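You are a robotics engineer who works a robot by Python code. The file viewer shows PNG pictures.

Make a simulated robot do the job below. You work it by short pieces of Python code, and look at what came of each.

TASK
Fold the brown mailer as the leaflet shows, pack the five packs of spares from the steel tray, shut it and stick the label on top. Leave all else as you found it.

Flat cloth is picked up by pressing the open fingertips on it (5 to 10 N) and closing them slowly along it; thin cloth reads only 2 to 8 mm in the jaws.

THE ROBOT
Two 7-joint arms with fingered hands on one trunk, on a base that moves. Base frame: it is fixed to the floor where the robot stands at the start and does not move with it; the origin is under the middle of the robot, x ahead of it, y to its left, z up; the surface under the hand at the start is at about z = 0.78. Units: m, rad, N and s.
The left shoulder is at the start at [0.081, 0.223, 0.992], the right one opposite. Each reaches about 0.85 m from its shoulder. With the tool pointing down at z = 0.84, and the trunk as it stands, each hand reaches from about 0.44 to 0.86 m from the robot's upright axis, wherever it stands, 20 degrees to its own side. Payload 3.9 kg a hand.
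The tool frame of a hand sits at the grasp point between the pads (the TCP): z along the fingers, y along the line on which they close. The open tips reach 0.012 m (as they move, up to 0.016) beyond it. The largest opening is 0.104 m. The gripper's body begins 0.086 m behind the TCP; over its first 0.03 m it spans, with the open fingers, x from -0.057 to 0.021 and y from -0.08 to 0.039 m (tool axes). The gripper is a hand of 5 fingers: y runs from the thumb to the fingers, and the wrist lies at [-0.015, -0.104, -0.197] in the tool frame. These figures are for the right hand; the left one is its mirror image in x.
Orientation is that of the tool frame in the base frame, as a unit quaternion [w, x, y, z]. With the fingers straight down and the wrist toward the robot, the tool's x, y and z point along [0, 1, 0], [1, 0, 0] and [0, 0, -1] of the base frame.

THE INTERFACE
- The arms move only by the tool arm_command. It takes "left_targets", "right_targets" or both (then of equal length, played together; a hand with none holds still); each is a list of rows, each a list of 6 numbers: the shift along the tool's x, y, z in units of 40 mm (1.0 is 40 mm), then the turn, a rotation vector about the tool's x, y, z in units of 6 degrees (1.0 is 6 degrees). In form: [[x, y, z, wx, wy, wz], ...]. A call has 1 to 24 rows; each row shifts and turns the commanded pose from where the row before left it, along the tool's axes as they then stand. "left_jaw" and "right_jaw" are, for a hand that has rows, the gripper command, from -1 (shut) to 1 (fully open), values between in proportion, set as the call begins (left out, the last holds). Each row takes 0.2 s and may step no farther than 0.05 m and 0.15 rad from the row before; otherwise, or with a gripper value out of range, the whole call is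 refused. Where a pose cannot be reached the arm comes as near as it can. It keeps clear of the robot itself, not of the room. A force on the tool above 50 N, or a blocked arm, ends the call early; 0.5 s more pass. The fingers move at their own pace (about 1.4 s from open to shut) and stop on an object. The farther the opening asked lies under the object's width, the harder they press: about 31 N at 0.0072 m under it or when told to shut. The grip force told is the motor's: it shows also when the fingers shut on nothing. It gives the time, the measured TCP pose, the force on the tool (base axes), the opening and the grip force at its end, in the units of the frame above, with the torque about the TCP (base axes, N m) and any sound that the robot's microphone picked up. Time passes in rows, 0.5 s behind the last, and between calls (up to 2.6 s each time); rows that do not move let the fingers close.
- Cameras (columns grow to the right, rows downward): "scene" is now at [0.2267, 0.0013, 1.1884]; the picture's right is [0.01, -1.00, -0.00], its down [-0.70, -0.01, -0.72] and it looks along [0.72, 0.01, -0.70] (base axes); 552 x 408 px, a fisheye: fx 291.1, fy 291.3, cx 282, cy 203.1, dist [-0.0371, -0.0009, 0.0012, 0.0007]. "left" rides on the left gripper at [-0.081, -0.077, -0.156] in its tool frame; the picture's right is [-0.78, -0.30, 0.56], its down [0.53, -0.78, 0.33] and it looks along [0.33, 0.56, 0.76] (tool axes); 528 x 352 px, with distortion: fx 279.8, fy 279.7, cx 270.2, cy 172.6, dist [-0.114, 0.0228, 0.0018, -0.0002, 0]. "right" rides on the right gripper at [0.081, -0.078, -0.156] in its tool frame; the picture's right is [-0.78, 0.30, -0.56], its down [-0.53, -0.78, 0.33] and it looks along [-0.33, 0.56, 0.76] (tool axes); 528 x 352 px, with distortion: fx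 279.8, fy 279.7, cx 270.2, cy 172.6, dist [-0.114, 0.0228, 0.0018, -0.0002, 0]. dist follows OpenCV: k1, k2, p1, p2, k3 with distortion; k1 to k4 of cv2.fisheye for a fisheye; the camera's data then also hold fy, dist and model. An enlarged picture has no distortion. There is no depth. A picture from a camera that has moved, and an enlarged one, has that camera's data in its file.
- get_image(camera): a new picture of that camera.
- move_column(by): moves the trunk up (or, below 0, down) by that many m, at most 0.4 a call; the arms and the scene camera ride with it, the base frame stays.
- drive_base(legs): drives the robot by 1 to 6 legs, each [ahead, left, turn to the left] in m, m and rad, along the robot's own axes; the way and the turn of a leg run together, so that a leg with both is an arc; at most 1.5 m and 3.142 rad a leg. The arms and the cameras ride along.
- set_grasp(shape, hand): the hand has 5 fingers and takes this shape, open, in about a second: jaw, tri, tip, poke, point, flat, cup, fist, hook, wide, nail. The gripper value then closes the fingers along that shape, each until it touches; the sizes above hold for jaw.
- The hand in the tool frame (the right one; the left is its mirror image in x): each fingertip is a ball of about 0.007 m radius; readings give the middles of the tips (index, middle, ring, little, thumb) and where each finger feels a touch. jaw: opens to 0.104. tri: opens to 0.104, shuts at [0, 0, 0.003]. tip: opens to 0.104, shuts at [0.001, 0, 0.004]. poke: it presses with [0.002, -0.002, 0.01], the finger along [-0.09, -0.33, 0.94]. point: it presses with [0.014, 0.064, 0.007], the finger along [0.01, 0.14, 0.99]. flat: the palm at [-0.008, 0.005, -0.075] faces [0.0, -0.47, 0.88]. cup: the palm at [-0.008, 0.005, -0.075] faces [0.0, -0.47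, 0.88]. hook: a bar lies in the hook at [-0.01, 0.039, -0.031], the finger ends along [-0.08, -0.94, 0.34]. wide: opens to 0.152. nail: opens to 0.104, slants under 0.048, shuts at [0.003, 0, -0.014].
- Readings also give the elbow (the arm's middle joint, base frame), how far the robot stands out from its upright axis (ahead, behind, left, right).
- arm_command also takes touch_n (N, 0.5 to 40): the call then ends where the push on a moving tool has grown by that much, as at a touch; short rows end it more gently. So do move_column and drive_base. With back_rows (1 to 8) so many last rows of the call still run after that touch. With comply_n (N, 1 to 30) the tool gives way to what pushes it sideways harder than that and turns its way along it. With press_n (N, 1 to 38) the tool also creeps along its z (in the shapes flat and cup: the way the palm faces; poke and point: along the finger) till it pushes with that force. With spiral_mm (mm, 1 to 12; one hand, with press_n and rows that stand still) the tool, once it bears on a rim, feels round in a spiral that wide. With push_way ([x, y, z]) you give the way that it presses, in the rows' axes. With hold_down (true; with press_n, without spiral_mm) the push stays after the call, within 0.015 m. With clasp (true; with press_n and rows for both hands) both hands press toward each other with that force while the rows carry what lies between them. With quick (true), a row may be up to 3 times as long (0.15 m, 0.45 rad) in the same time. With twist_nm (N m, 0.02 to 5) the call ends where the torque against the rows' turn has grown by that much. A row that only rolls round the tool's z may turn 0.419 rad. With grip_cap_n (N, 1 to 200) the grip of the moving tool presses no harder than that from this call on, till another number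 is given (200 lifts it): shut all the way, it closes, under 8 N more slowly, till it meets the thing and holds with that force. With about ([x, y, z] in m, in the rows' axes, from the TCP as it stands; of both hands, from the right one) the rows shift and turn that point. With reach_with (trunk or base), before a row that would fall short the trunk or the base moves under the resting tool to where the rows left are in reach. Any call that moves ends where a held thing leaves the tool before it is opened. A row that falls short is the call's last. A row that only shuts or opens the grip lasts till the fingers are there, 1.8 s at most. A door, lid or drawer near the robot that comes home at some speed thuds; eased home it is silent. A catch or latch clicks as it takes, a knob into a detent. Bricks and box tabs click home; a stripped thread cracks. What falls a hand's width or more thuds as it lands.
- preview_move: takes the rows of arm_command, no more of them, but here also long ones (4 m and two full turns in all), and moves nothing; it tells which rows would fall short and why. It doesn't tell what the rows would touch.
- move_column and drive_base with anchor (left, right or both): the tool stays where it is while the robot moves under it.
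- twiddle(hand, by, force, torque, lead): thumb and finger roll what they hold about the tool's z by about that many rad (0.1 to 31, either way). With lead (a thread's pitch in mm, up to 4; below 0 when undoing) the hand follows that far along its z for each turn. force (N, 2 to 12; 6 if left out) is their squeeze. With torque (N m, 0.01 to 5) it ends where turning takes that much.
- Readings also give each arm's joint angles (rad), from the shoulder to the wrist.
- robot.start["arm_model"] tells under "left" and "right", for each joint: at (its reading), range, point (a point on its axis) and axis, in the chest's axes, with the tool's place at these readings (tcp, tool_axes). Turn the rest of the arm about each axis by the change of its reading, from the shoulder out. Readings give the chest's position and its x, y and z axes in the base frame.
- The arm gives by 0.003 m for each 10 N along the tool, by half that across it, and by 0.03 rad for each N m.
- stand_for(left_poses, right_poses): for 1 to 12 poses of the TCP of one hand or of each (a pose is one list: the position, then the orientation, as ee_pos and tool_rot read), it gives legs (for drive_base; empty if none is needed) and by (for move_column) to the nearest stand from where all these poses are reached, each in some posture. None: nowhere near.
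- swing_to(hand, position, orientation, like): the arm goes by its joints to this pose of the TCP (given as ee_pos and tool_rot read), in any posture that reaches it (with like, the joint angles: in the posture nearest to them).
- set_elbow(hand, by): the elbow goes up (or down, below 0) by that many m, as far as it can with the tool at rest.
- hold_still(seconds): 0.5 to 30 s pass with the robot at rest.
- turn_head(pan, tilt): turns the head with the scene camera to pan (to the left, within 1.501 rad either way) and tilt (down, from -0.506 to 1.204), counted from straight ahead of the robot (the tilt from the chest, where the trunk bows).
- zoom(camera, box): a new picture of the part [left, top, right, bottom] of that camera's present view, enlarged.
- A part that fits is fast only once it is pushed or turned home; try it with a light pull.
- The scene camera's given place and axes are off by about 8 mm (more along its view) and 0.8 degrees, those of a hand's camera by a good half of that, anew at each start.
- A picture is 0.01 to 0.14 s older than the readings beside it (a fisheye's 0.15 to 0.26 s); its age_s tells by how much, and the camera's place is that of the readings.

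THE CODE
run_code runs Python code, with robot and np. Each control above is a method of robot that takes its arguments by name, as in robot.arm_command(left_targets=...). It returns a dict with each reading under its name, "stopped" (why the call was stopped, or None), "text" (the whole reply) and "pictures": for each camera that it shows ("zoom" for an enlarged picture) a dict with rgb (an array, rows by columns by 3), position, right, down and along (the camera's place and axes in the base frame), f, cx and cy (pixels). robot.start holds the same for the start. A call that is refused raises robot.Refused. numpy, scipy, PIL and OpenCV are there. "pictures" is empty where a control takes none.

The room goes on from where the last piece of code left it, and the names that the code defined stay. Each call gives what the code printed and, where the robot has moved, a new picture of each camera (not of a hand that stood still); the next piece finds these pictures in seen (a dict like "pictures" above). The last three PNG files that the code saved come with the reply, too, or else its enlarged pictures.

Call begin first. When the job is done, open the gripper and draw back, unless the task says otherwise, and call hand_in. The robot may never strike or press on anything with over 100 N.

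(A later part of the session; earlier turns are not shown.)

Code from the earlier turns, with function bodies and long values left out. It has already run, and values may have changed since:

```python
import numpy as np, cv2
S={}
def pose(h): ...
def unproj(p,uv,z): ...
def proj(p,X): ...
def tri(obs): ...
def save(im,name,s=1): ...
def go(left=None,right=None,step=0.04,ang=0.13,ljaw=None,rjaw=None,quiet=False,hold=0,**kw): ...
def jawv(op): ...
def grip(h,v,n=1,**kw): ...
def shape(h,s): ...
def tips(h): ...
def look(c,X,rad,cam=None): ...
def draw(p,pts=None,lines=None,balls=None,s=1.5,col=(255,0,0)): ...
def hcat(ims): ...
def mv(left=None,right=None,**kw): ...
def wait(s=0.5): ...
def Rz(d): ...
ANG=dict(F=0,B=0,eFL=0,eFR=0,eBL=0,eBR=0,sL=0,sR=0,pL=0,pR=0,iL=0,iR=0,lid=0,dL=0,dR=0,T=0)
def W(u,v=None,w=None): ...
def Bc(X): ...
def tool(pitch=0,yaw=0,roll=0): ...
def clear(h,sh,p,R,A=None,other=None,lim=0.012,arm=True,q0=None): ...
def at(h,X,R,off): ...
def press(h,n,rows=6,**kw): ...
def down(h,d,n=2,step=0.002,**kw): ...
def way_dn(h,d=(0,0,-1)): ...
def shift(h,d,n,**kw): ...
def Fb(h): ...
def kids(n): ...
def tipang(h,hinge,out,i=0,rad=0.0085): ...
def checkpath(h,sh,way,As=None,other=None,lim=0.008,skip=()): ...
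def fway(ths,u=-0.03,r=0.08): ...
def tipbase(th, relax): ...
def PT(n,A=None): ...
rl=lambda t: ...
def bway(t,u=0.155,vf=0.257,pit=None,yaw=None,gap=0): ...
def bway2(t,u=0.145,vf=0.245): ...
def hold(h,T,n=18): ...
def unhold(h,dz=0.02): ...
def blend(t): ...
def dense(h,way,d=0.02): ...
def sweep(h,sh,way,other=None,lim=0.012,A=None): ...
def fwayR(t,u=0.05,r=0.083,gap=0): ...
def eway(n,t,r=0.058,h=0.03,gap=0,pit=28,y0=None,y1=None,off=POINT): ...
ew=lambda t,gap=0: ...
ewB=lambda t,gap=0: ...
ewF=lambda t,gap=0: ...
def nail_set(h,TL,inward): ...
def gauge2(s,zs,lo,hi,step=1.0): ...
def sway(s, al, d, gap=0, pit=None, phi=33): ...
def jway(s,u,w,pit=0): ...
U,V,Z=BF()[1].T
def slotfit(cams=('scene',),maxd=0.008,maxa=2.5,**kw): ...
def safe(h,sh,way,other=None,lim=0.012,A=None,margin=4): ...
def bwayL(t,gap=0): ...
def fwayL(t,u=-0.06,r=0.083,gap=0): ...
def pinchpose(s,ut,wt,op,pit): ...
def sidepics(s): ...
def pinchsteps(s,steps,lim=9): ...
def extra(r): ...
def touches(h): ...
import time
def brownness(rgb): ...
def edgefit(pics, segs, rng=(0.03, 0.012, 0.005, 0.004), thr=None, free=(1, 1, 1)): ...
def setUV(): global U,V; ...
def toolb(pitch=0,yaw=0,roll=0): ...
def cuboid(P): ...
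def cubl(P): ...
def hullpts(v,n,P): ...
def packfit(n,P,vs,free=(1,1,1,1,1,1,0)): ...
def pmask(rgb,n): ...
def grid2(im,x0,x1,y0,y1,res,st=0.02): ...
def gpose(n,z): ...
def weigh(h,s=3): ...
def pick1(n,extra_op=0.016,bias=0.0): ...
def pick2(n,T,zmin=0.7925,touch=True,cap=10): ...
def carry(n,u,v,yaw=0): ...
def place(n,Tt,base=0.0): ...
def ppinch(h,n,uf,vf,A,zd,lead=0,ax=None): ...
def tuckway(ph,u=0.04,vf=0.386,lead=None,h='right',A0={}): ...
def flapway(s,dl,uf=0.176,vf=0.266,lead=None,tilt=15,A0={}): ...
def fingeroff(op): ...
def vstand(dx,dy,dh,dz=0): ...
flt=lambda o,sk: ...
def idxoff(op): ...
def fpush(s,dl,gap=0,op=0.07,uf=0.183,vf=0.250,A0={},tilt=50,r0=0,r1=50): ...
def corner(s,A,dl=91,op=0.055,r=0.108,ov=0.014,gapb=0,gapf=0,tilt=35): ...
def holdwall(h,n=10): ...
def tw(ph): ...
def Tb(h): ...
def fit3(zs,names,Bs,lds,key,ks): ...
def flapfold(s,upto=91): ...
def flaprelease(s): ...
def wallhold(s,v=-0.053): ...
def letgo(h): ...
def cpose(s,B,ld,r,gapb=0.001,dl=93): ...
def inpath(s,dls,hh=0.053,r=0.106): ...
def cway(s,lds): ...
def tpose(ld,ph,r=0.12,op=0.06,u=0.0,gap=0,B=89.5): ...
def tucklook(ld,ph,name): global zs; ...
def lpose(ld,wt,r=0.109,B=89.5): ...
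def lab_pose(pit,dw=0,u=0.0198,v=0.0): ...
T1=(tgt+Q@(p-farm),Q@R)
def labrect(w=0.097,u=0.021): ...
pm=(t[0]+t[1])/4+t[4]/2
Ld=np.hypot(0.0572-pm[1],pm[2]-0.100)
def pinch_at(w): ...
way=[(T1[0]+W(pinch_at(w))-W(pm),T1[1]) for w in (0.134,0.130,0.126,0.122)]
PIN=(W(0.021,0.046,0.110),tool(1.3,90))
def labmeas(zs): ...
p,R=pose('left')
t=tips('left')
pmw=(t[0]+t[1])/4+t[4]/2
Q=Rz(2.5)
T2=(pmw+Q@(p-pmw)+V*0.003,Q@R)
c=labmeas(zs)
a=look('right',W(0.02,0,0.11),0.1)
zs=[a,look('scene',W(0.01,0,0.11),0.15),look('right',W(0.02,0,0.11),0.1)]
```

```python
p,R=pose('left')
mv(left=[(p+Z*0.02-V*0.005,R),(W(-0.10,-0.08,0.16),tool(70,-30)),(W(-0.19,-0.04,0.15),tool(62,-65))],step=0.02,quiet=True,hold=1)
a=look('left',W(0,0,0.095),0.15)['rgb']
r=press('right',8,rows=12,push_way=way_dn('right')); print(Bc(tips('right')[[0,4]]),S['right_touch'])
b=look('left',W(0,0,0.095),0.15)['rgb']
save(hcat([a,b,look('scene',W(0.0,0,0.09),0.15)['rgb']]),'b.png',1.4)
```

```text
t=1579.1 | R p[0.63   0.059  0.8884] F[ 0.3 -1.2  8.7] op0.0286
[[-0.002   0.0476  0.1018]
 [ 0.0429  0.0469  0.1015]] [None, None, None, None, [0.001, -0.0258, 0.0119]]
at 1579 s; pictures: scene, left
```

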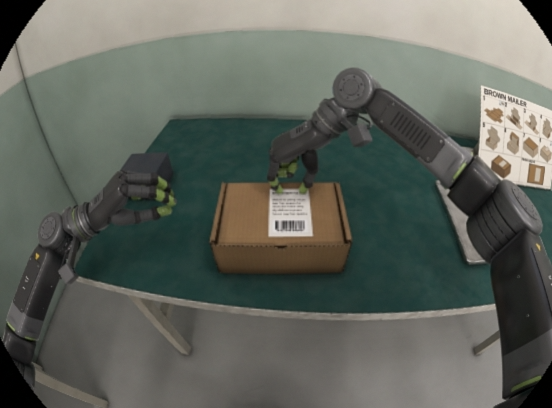

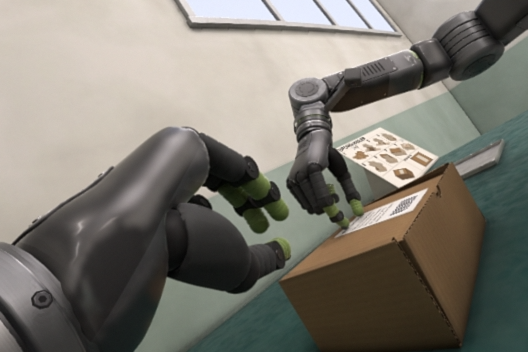

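View /workdir/runs/start0/b.png

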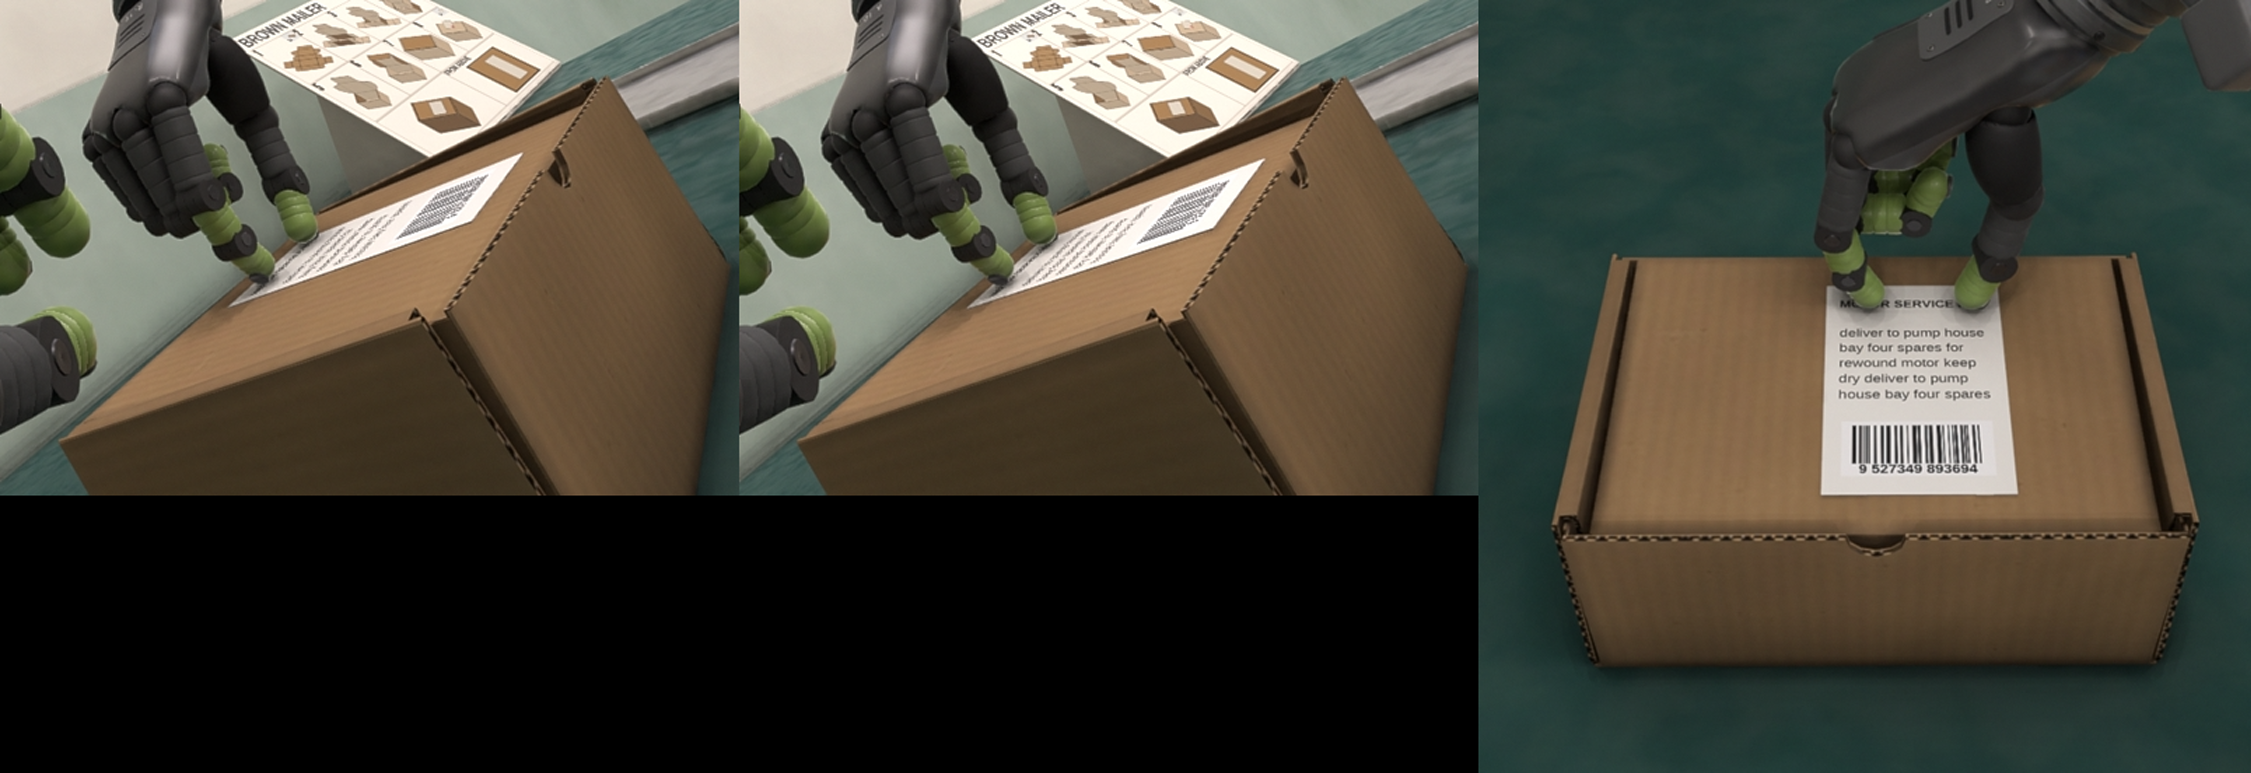

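```python
def pressat(v,n,u=0.020,rows=12):
    p,R=pose('right'); go(right=(p+Z*0.012,R),step=0.004,quiet=True)
    T=(W(u,v,0.112),tool(1.3,90)); go(right=T,step=0.015,quiet=True); go(right=T,quiet=True)
    r=down('right',0.022,n=2,step=0.002,quiet=True); w0=Bc(tips('right')[[0,4]])[:,2]
    r=press('right',n,rows=rows,push_way=way_dn('right')); print('v',v,'touch',w0-0.007,'pressed',Bc(tips('right')[[0,4]])[:,2]-0.007,Fb('right'))
pressat(0.0,7)
pressat(-0.042,6)
a=look('left',W(0,0,0.095),0.15)['rgb']
p,R=pose('right'); go(right=(p+Z*0.012,R),step=0.003,quiet=True); mv(right=(W(0.13,-0.0,0.17),tool(8,80)),step=0.02,quiet=True,hold=2)
zs=[look('left',W(0,0,0.095),0.15),look('scene',W(0.0,0,0.09),0.15),look('right',W(0.0,0,0.09),0.17)]
save(hcat([z['rgb'] for z in zs]),'a.png',1.5)
```

```text
t=1587.1 | R p[0.5851 0.0549 0.8849] F[0.7 0.4 8.3] op0.0317
v 0.0 touch [0.0919 0.0912] pressed [0.0914 0.0908] [-0.3334  0.734   8.3   ]
t=1594.5 | R p[0.5411 0.051  0.8825] F[-3.  -0.2  6.8] op0.0285
v -0.042 touch [0.089  0.0886] pressed [0.089  0.0882] [-0.0788 -3.0056  6.8   ]
at 1598 s; pictures: scene, right
```

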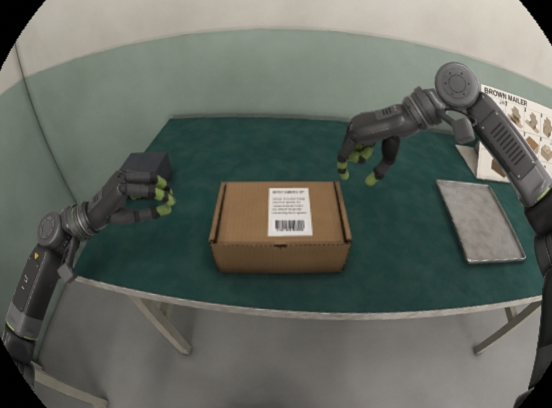

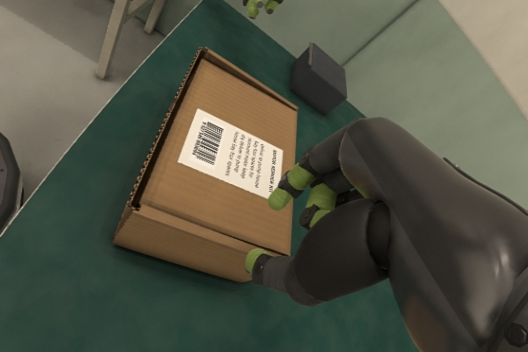

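View /workdir/runs/start0/a.png

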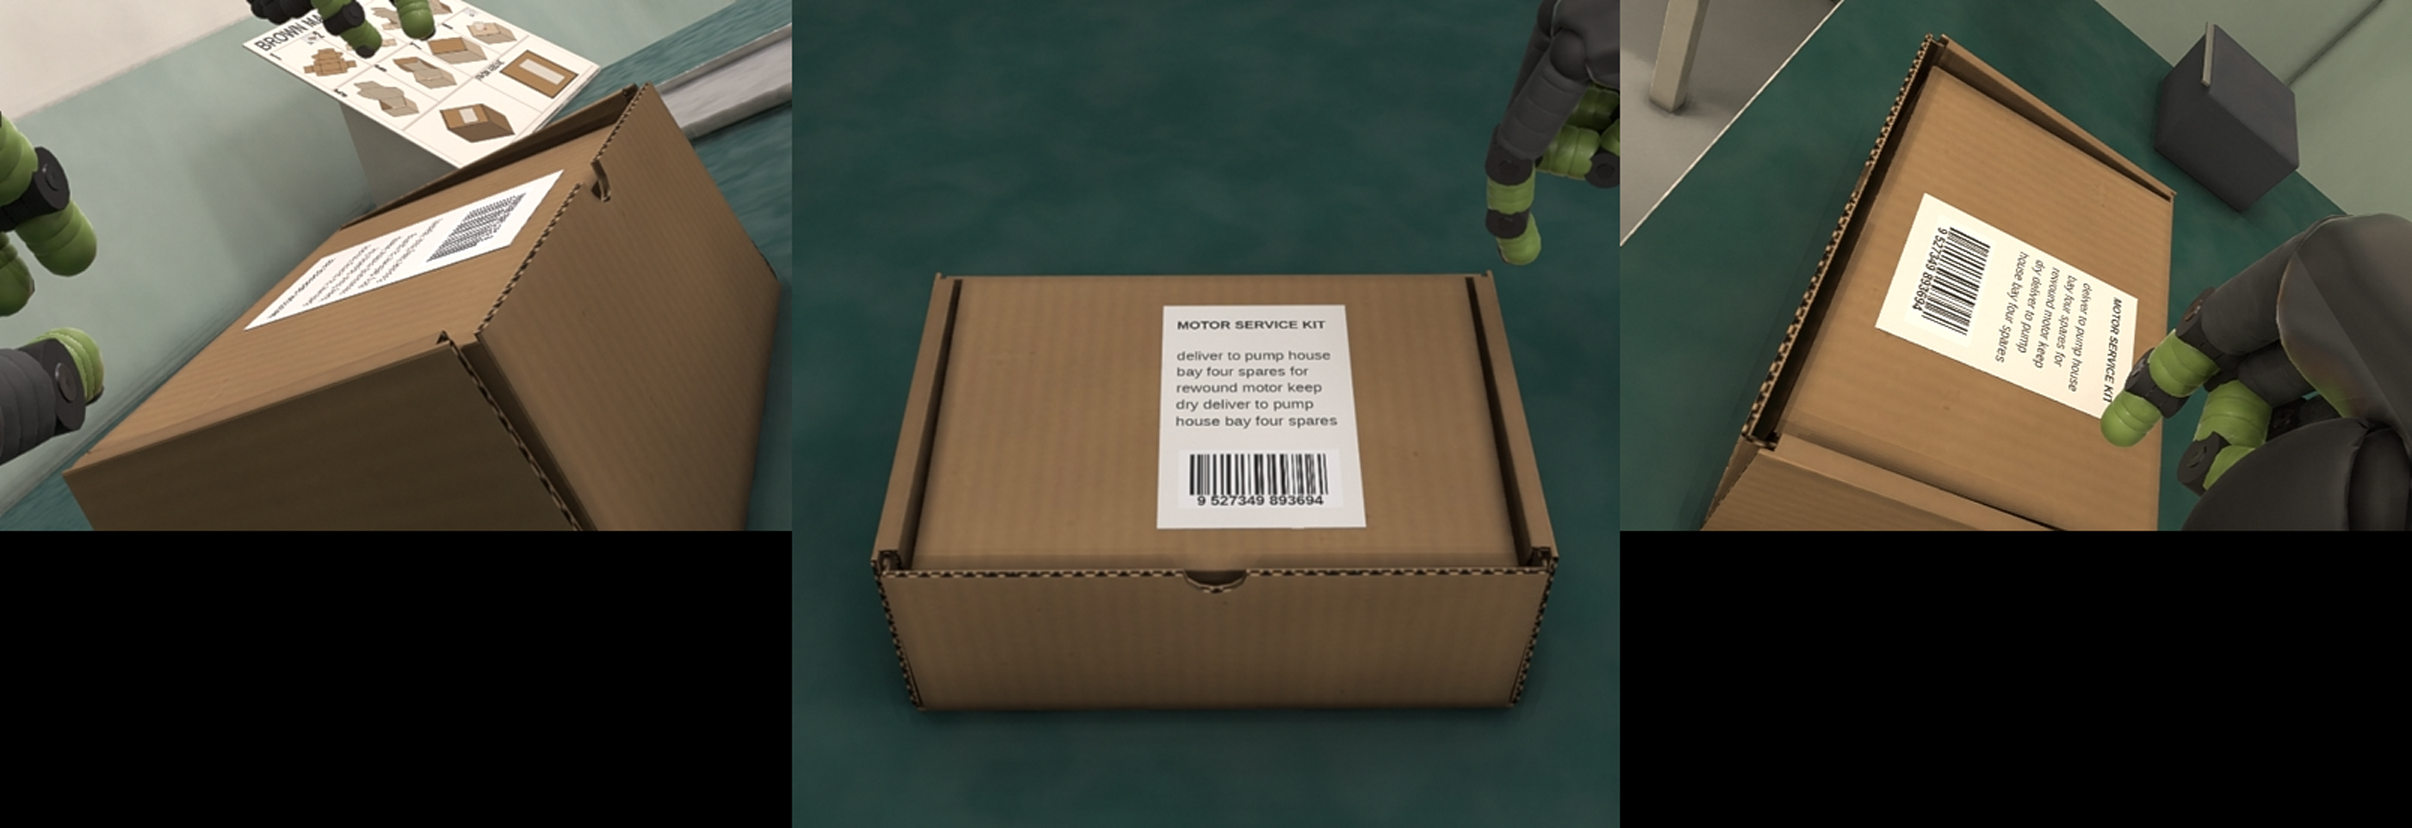

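```python
def labpos():
    z=look('scene',W(0.0,0,0.09),0.15); hsv=cv2.cvtColor(np.ascontiguousarray(z['rgb']),cv2.COLOR_RGB2HSV)
    m=((hsv[...,1]<50)&(hsv[...,2]>150)).astype(np.uint8); m=cv2.morphologyEx(m,cv2.MORPH_CLOSE,np.ones((5,5),np.uint8))
    k,lab,st,_=cv2.connectedComponentsWithStats(m); ys,xs=np.nonzero(lab==1+st[1:,4].argmax())
    c=np.array([[xs[i],ys[i]] for i in (np.argmin(xs+ys),np.argmax(xs-ys),np.argmax(xs+ys),np.argmin(xs-ys))],float)
    L=np.array([Bc(unproj(z,c[i],0.783+(0.0955 if i<2 else 0.088))).ravel() for i in range(4)])
    B=(brownness(z['rgb'])>0)&(np.arange(z['rgb'].shape[0])[:,None]>170); B=cv2.morphologyEx(B.astype(np.uint8),cv2.MORPH_OPEN,np.ones((3,3),np.uint8))
    e=[]
    for v in (0.05,-0.05):
        row=int(proj(z,W(0,v,0.096))[0,1]); xs=np.nonzero(B[row])[0]; e.append(Bc(unproj(z,[[xs.min(),row],[xs.max(),row]],0.783+0.096))[:,0])
    print('label',np.round(L[:,:2].ravel(),4),'centre',L.mean(0)[:2],'box sides',np.ravel(e),'offset %.4f'%(L[:,0].mean()-np.mean(e))); return z
z0=labpos()
T=(W(0.018,0.0,0.112),tool(1.3,90)); mv(right=[(T[0]+Z*0.03,T[1]),T],step=0.02,quiet=True); go(right=T,quiet=True)
down('right',0.02,n=2,step=0.002,quiet=True); press('right',3,rows=6,push_way=way_dn('right'))
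for k in range(2):
    shift('right',U*0.004,4,press_n=3,push_way=way_dn('right')); print(Fb('right'),Bc(tips('right')[0]))
p,R=pose('right'); go(right=(p+Z*0.012,R),step=0.003,quiet=True); mv(right=(W(0.15,0.0,0.18),tool(8,80)),step=0.02,quiet=True,hold=2)
z1=labpos(); save(hcat([z0['rgb'],z1['rgb']]),'b.png',1.4)
```

```text
label [-0.0188  0.0559  0.0562  0.0551  0.0558 -0.0566 -0.0195 -0.0565] centre [ 0.0184 -0.0005] box sides [-0.1168  0.1203 -0.1173  0.1201] offset 0.0168
t=1603.6 | R p[0.5824 0.0544 0.8862] F[-1.2 -0.2  4.9] op0.0308
t=1605.0 | R p[0.5825 0.0521 0.8861] F[0.3 1.6 2.7] op0.0283
[-1.5653  0.4469  2.7   ] [ 0.0004 -0.0004  0.0996]
t=1606.1 | R p[0.583  0.0477 0.8844] F[-0.8  1.5  2.2] op0.0320
[-1.5677 -0.6576  2.2   ] [ 0.0048 -0.0003  0.0979]
label [-0.0186  0.0561  0.0558  0.0553  0.0554 -0.0569 -0.0193 -0.0568] centre [ 0.0183 -0.0006] box sides [-0.117   0.1201 -0.1174  0.1198] offset 0.0170
at 1609 s; pictures: scene, right, b.png
```

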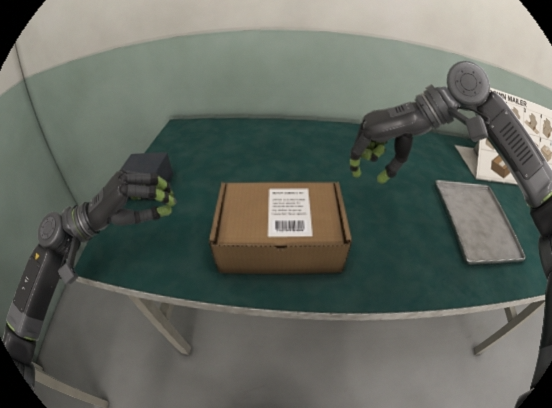

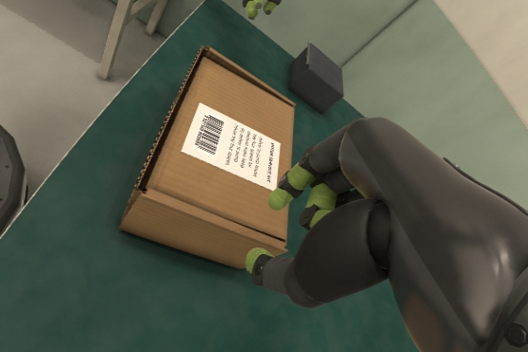

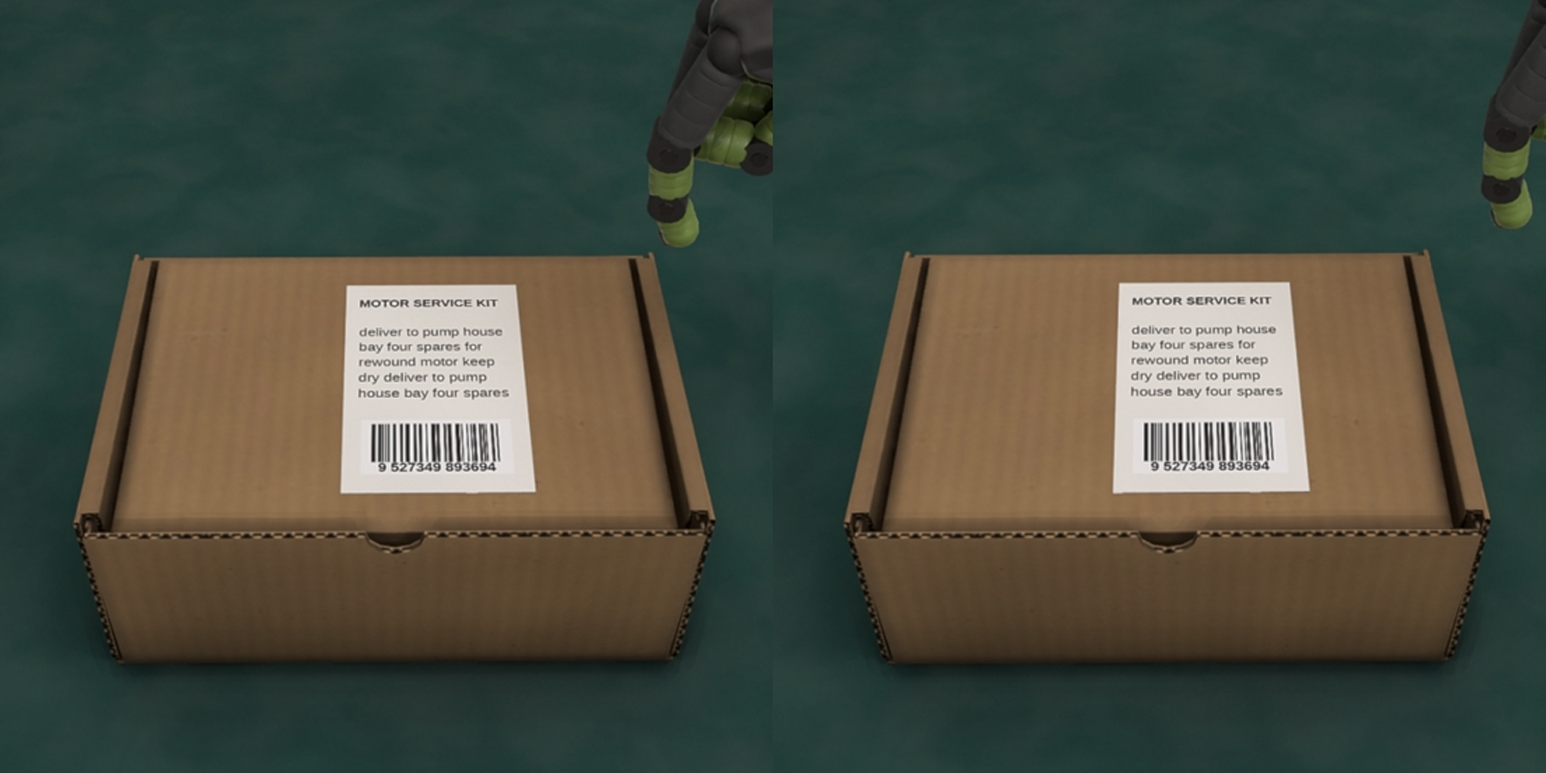

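```python
T=(W(0.018,0.012,0.112),tool(1.3,90)); mv(right=[(T[0]+Z*0.03,T[1]),T],step=0.02,quiet=True)
down('right',0.02,n=2,step=0.002,quiet=True); press('right',10,rows=14,push_way=way_dn('right'))
p,R=pose('right'); go(right=(p+Z*0.04,R),step=0.006,quiet=True)
ANG.update(lid=94,T=87)
a=look('left',W(-0.1,-0.07,0.06),0.07)['rgb']
off=(0,0.007,0.004); Rw=tool(30,20); Tw=lambda v,w=0.08: at('right',W(0.045,v,w),Rw,off)
way=[Tw(-0.11,0.14),Tw(-0.105)]
safe('right','tip2',way,other=('tip10',*pose('left')))
mv(right=way,rjaw=jawv(0.002),step=0.02,hold=1,quiet=True); go(right=Tw(-0.098),quiet=True)
for v in (-0.090,-0.087,-0.0845):
    go(right=Tw(v),step=0.002,quiet=True,hold=1); print(v,Bc(tips('right')[0]),Fb('right'))
wait(3); b=look('left',W(-0.1,-0.07,0.06),0.07)['rgb']
go(right=Tw(-0.105),step=0.003,quiet=True); mv(right=[Tw(-0.11,0.16),(W(0.22,-0.08,0.19),tool(10,45))],quiet=True); wait(5)
c=look('left',W(-0.1,-0.07,0.06),0.07)['rgb']
save(hcat([a,b,c]),'a.png',1.4)
```

```text
t=1616.3 | R p[0.5978 0.0586 0.8873] F[-0.2  0.7 10.3] op0.0298
sweep right {'IK': (0.019, 13)}
Traceback (most recent call last):
  File "code187", line 8, in <module>
    safe('right','tip2',way,other=('tip10',*pose('left')))
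    ~~~~^^^^^^^^^^^^^^^^^^^^^^^^^^^^^^^^^^^^^^^^^^^^^^^^^^
  File "code84", line 12, in safe
    if bad: raise RuntimeError('unsafe %s'%bad)
            ^^^^^^^^^^^^^^^^^^^^^^^^^^^^^^^^^^^
RuntimeError: unsafe {'IK': (0.019, 13)}
at 1618 s; pictures: scene, right, 1964_zoom.png
```

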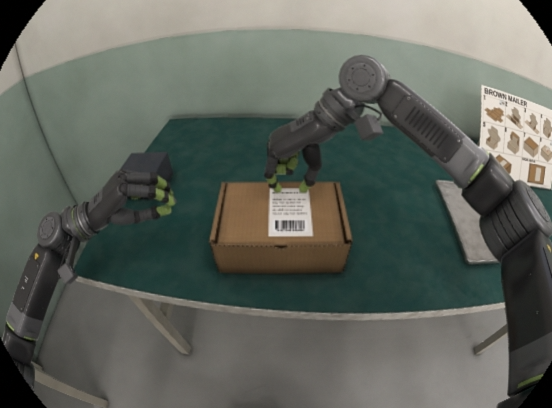

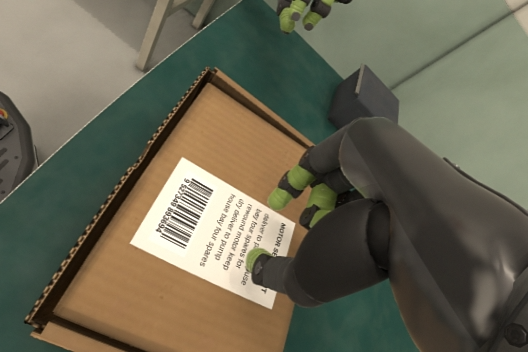

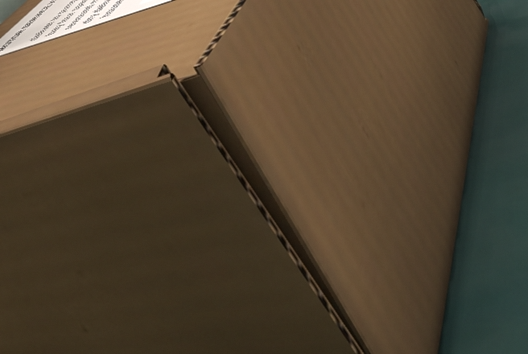

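View /workdir/runs/start0/a.png

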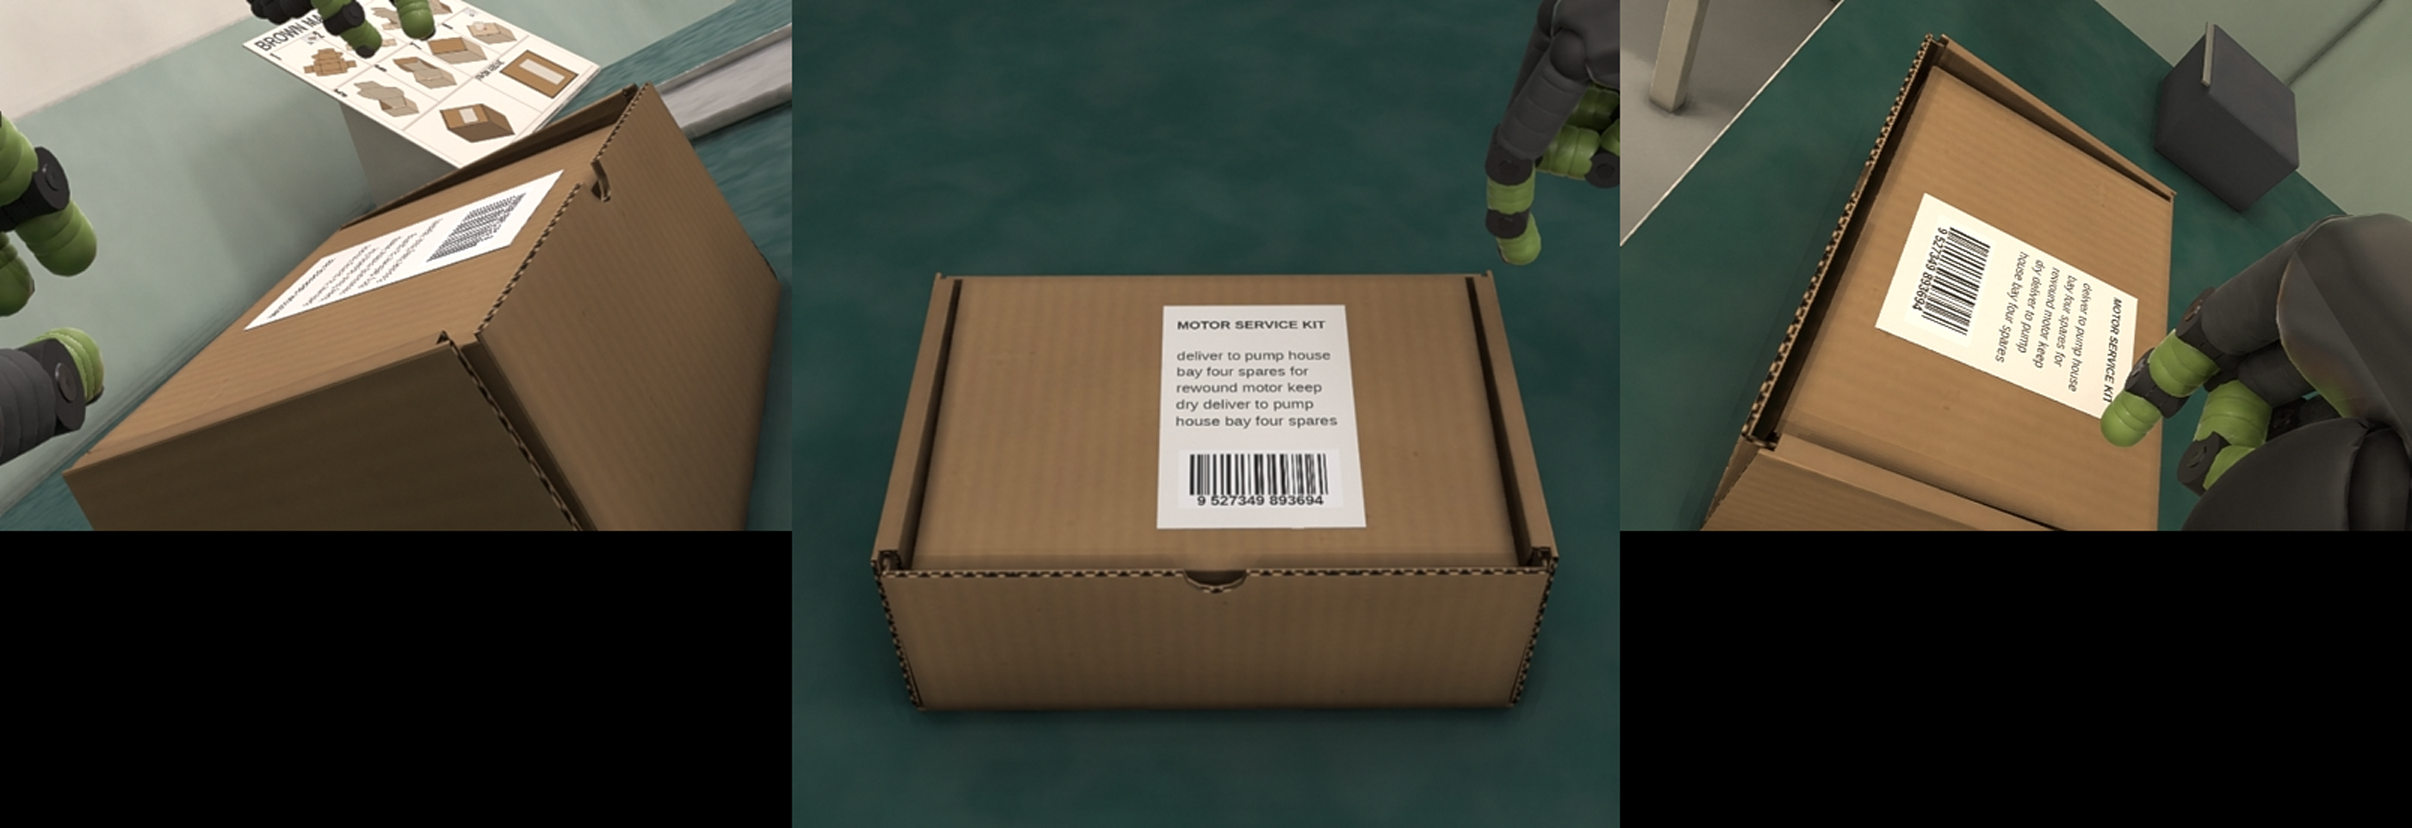

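```python
Rw=tool(18,45)
p,R=pose('right')
way=[(W(0.04,-0.07,0.145),tool(8,70)),Tw(-0.11,0.135),Tw(-0.105)]
safe('right','tip2',way+[Tw(-0.09)],other=('tip10',*pose('left')))
mv(right=way,rjaw=jawv(0.002),step=0.02,hold=1,quiet=True); go(right=Tw(-0.098),quiet=True)
for v in (-0.090,-0.087,-0.0845):
    go(right=Tw(v),step=0.002,quiet=True,hold=1); print(v,Bc(tips('right')[0]),Fb('right'))
wait(3); b=look('left',W(-0.1,-0.07,0.06),0.07)['rgb']
go(right=Tw(-0.105),step=0.003,quiet=True); mv(right=[Tw(-0.11,0.16),(W(0.22,-0.08,0.19),tool(10,45))],quiet=True); wait(5)
c=look('left',W(-0.1,-0.07,0.06),0.07)['rgb']
save(hcat([a,b,c]),'a.png',1.4)
```

```text
sweep right {'F:thumb': (11.9, 13), 'F:f0': (0.7, 13), 'lid:f0': (12.0, 13), 'T:f0': (10.1, 13)}
-0.09 [ 0.0489 -0.0996  0.0792] [-0.4724 -0.7595 -0.2   ]
-0.087 [ 0.0559 -0.1025  0.0797] [ 0.2315 -1.8293 -1.3   ]
-0.0845 [ 0.0556 -0.1015  0.0798] [ 0.0509 -1.6116 -0.4   ]
at 1643 s; pictures: scene, right
```

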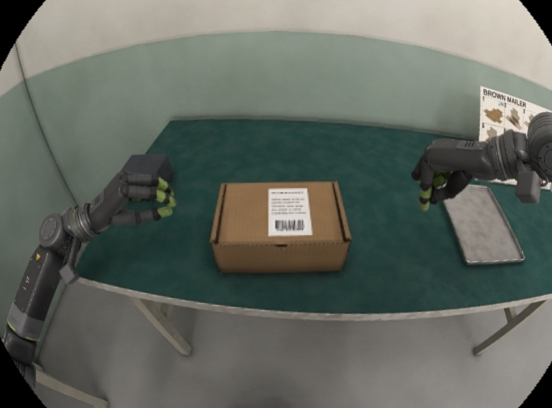

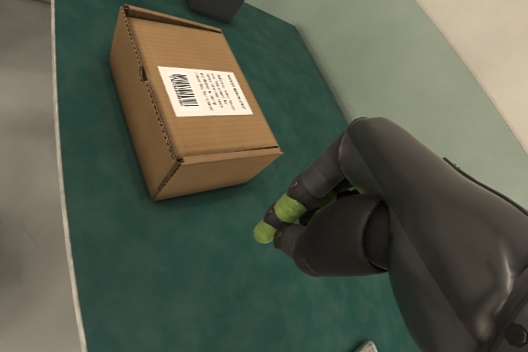

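View /workdir/runs/start0/a.png

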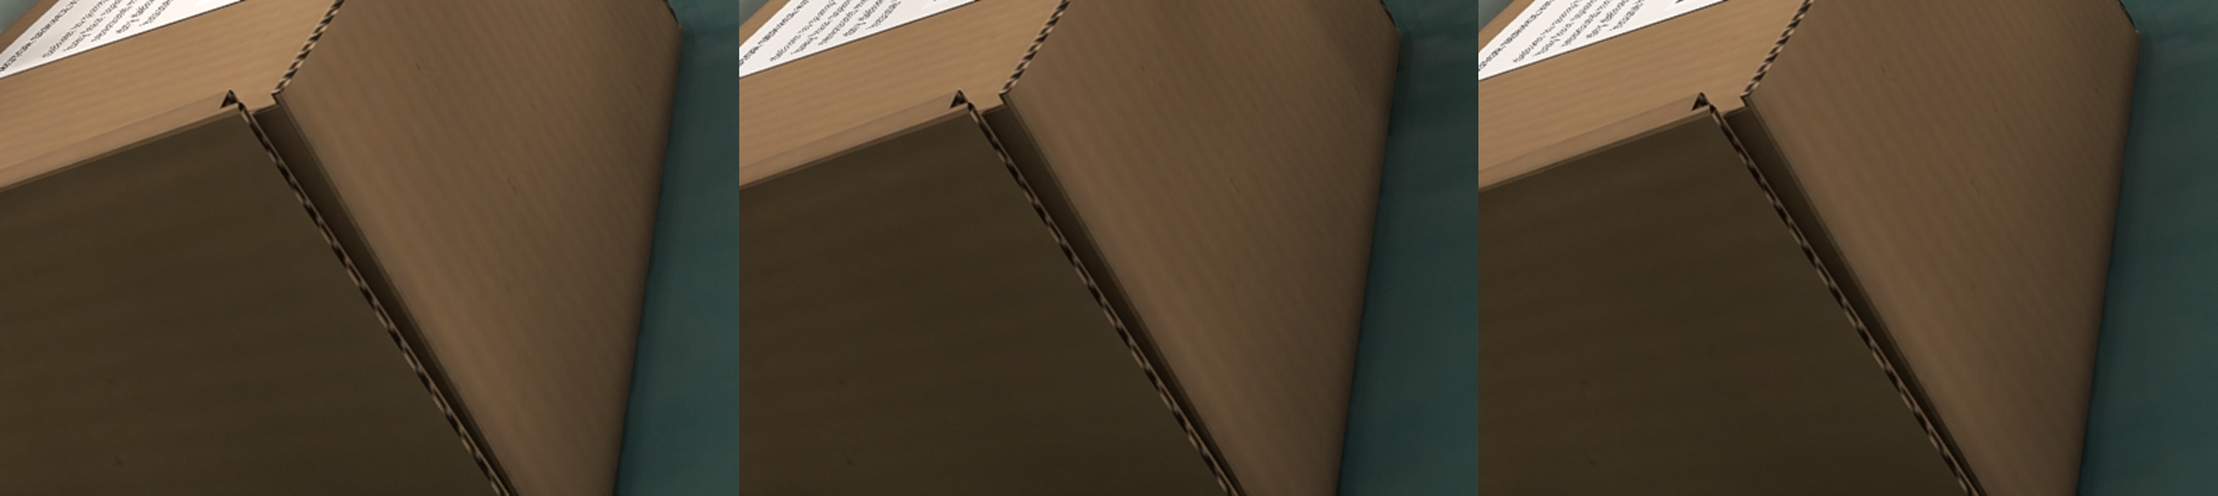

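```python
p,R=pose('left')
mv(left=[(p+Z*0.05-U*0.03,R),(W(-0.27,-0.14,0.22),tool(25,-40))],right=[(W(0.25,-0.11,0.21),tool(12,45)),(W(0.27,-0.14,0.22),tool(25,40))],ljaw=1,rjaw=1,hold=2,grip_cap_n=200)
shape('left','jaw'); shape('right','jaw')
grip('left',1,2); grip('right',1,2)
wait(30)
z=labpos()
zt=look('scene',np.array([0.69,-0.45,0.80]),0.22); zd=look('scene',np.array([0.73,0.45,0.82]),0.13)
tr=np.array([[0.812,-0.342,0.795],[0.812,-0.550,0.795],[0.535,-0.550,0.795],[0.535,-0.342,0.795],[0.812,-0.342,0.795]])
bar=np.array([[0.6786,0.3943,0.8514],[0.6736,0.495,0.8528]])
save(hcat([z['rgb'],draw(zt,lines=[tr],s=1),draw(zd,lines=[bar],s=1)]),'b.png',1.3)
print(S['left_opening'],S['right_opening'],S['left_contact_force'],S['right_contact_force'],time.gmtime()[3:5])
```

```text
t=1649.0 | L p[0.4166 0.3294 1.0036] F[-0.2 -0.3  0.4] op0.0974 | R p[ 0.4681 -0.2062  1.0046] F[0.3 1.2 0.3] op0.1038
t=1650.2 | L p[0.4165 0.3293 1.0036] F[-0.6 -0.2  0.2] op0.0977
t=1651.5 | R p[ 0.468  -0.2063  1.0046] F[ 0.3 -0.1  0.7] op0.0983
t=1652.3 | L p[0.4164 0.3294 1.0036] F[-0.6 -0.3  0. ] op0.0977
t=1653.1 | R p[ 0.468  -0.2064  1.0047] F[ 0.8 -0.2  0.3] op0.1015
label [-0.0195  0.0591  0.0548  0.0602  0.0569 -0.0519 -0.0184 -0.0532] centre [0.0184 0.0035] box sides [-0.1175  0.12   -0.1166  0.1209] offset 0.0167
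0.0977 0.1015 [0.6, 0.4, -0.2] [0.9, -0.4, 0.6] (3, 29)
at 1687 s; pictures: scene, right, left
```

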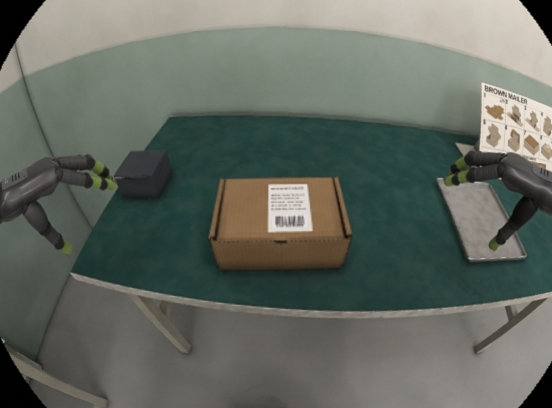

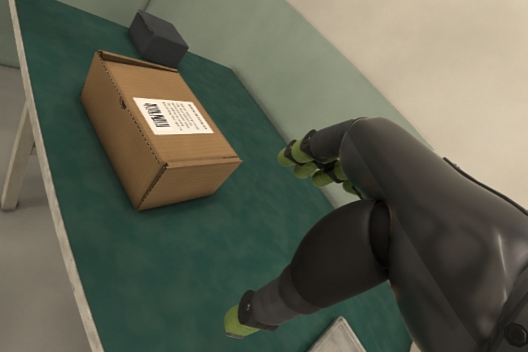

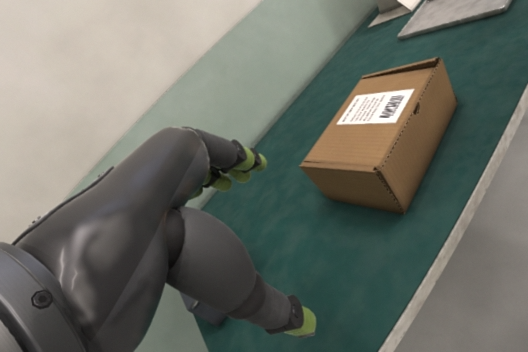

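View /workdir/runs/start0/b.png

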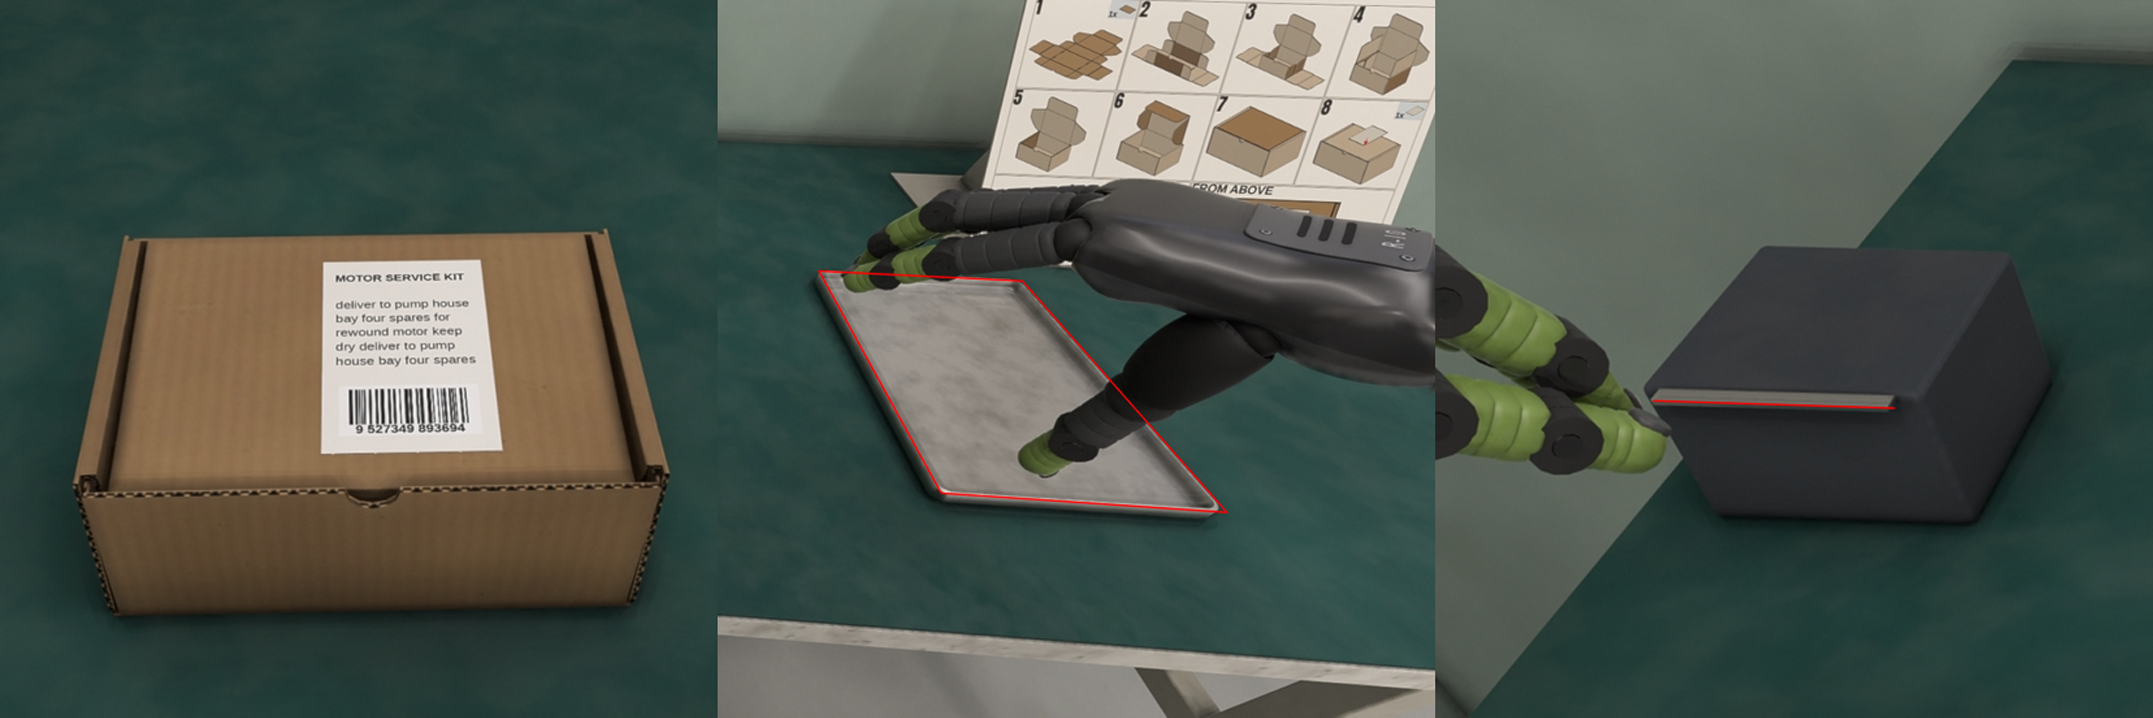

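Request:
hand_in()

```text
Handed in.
```

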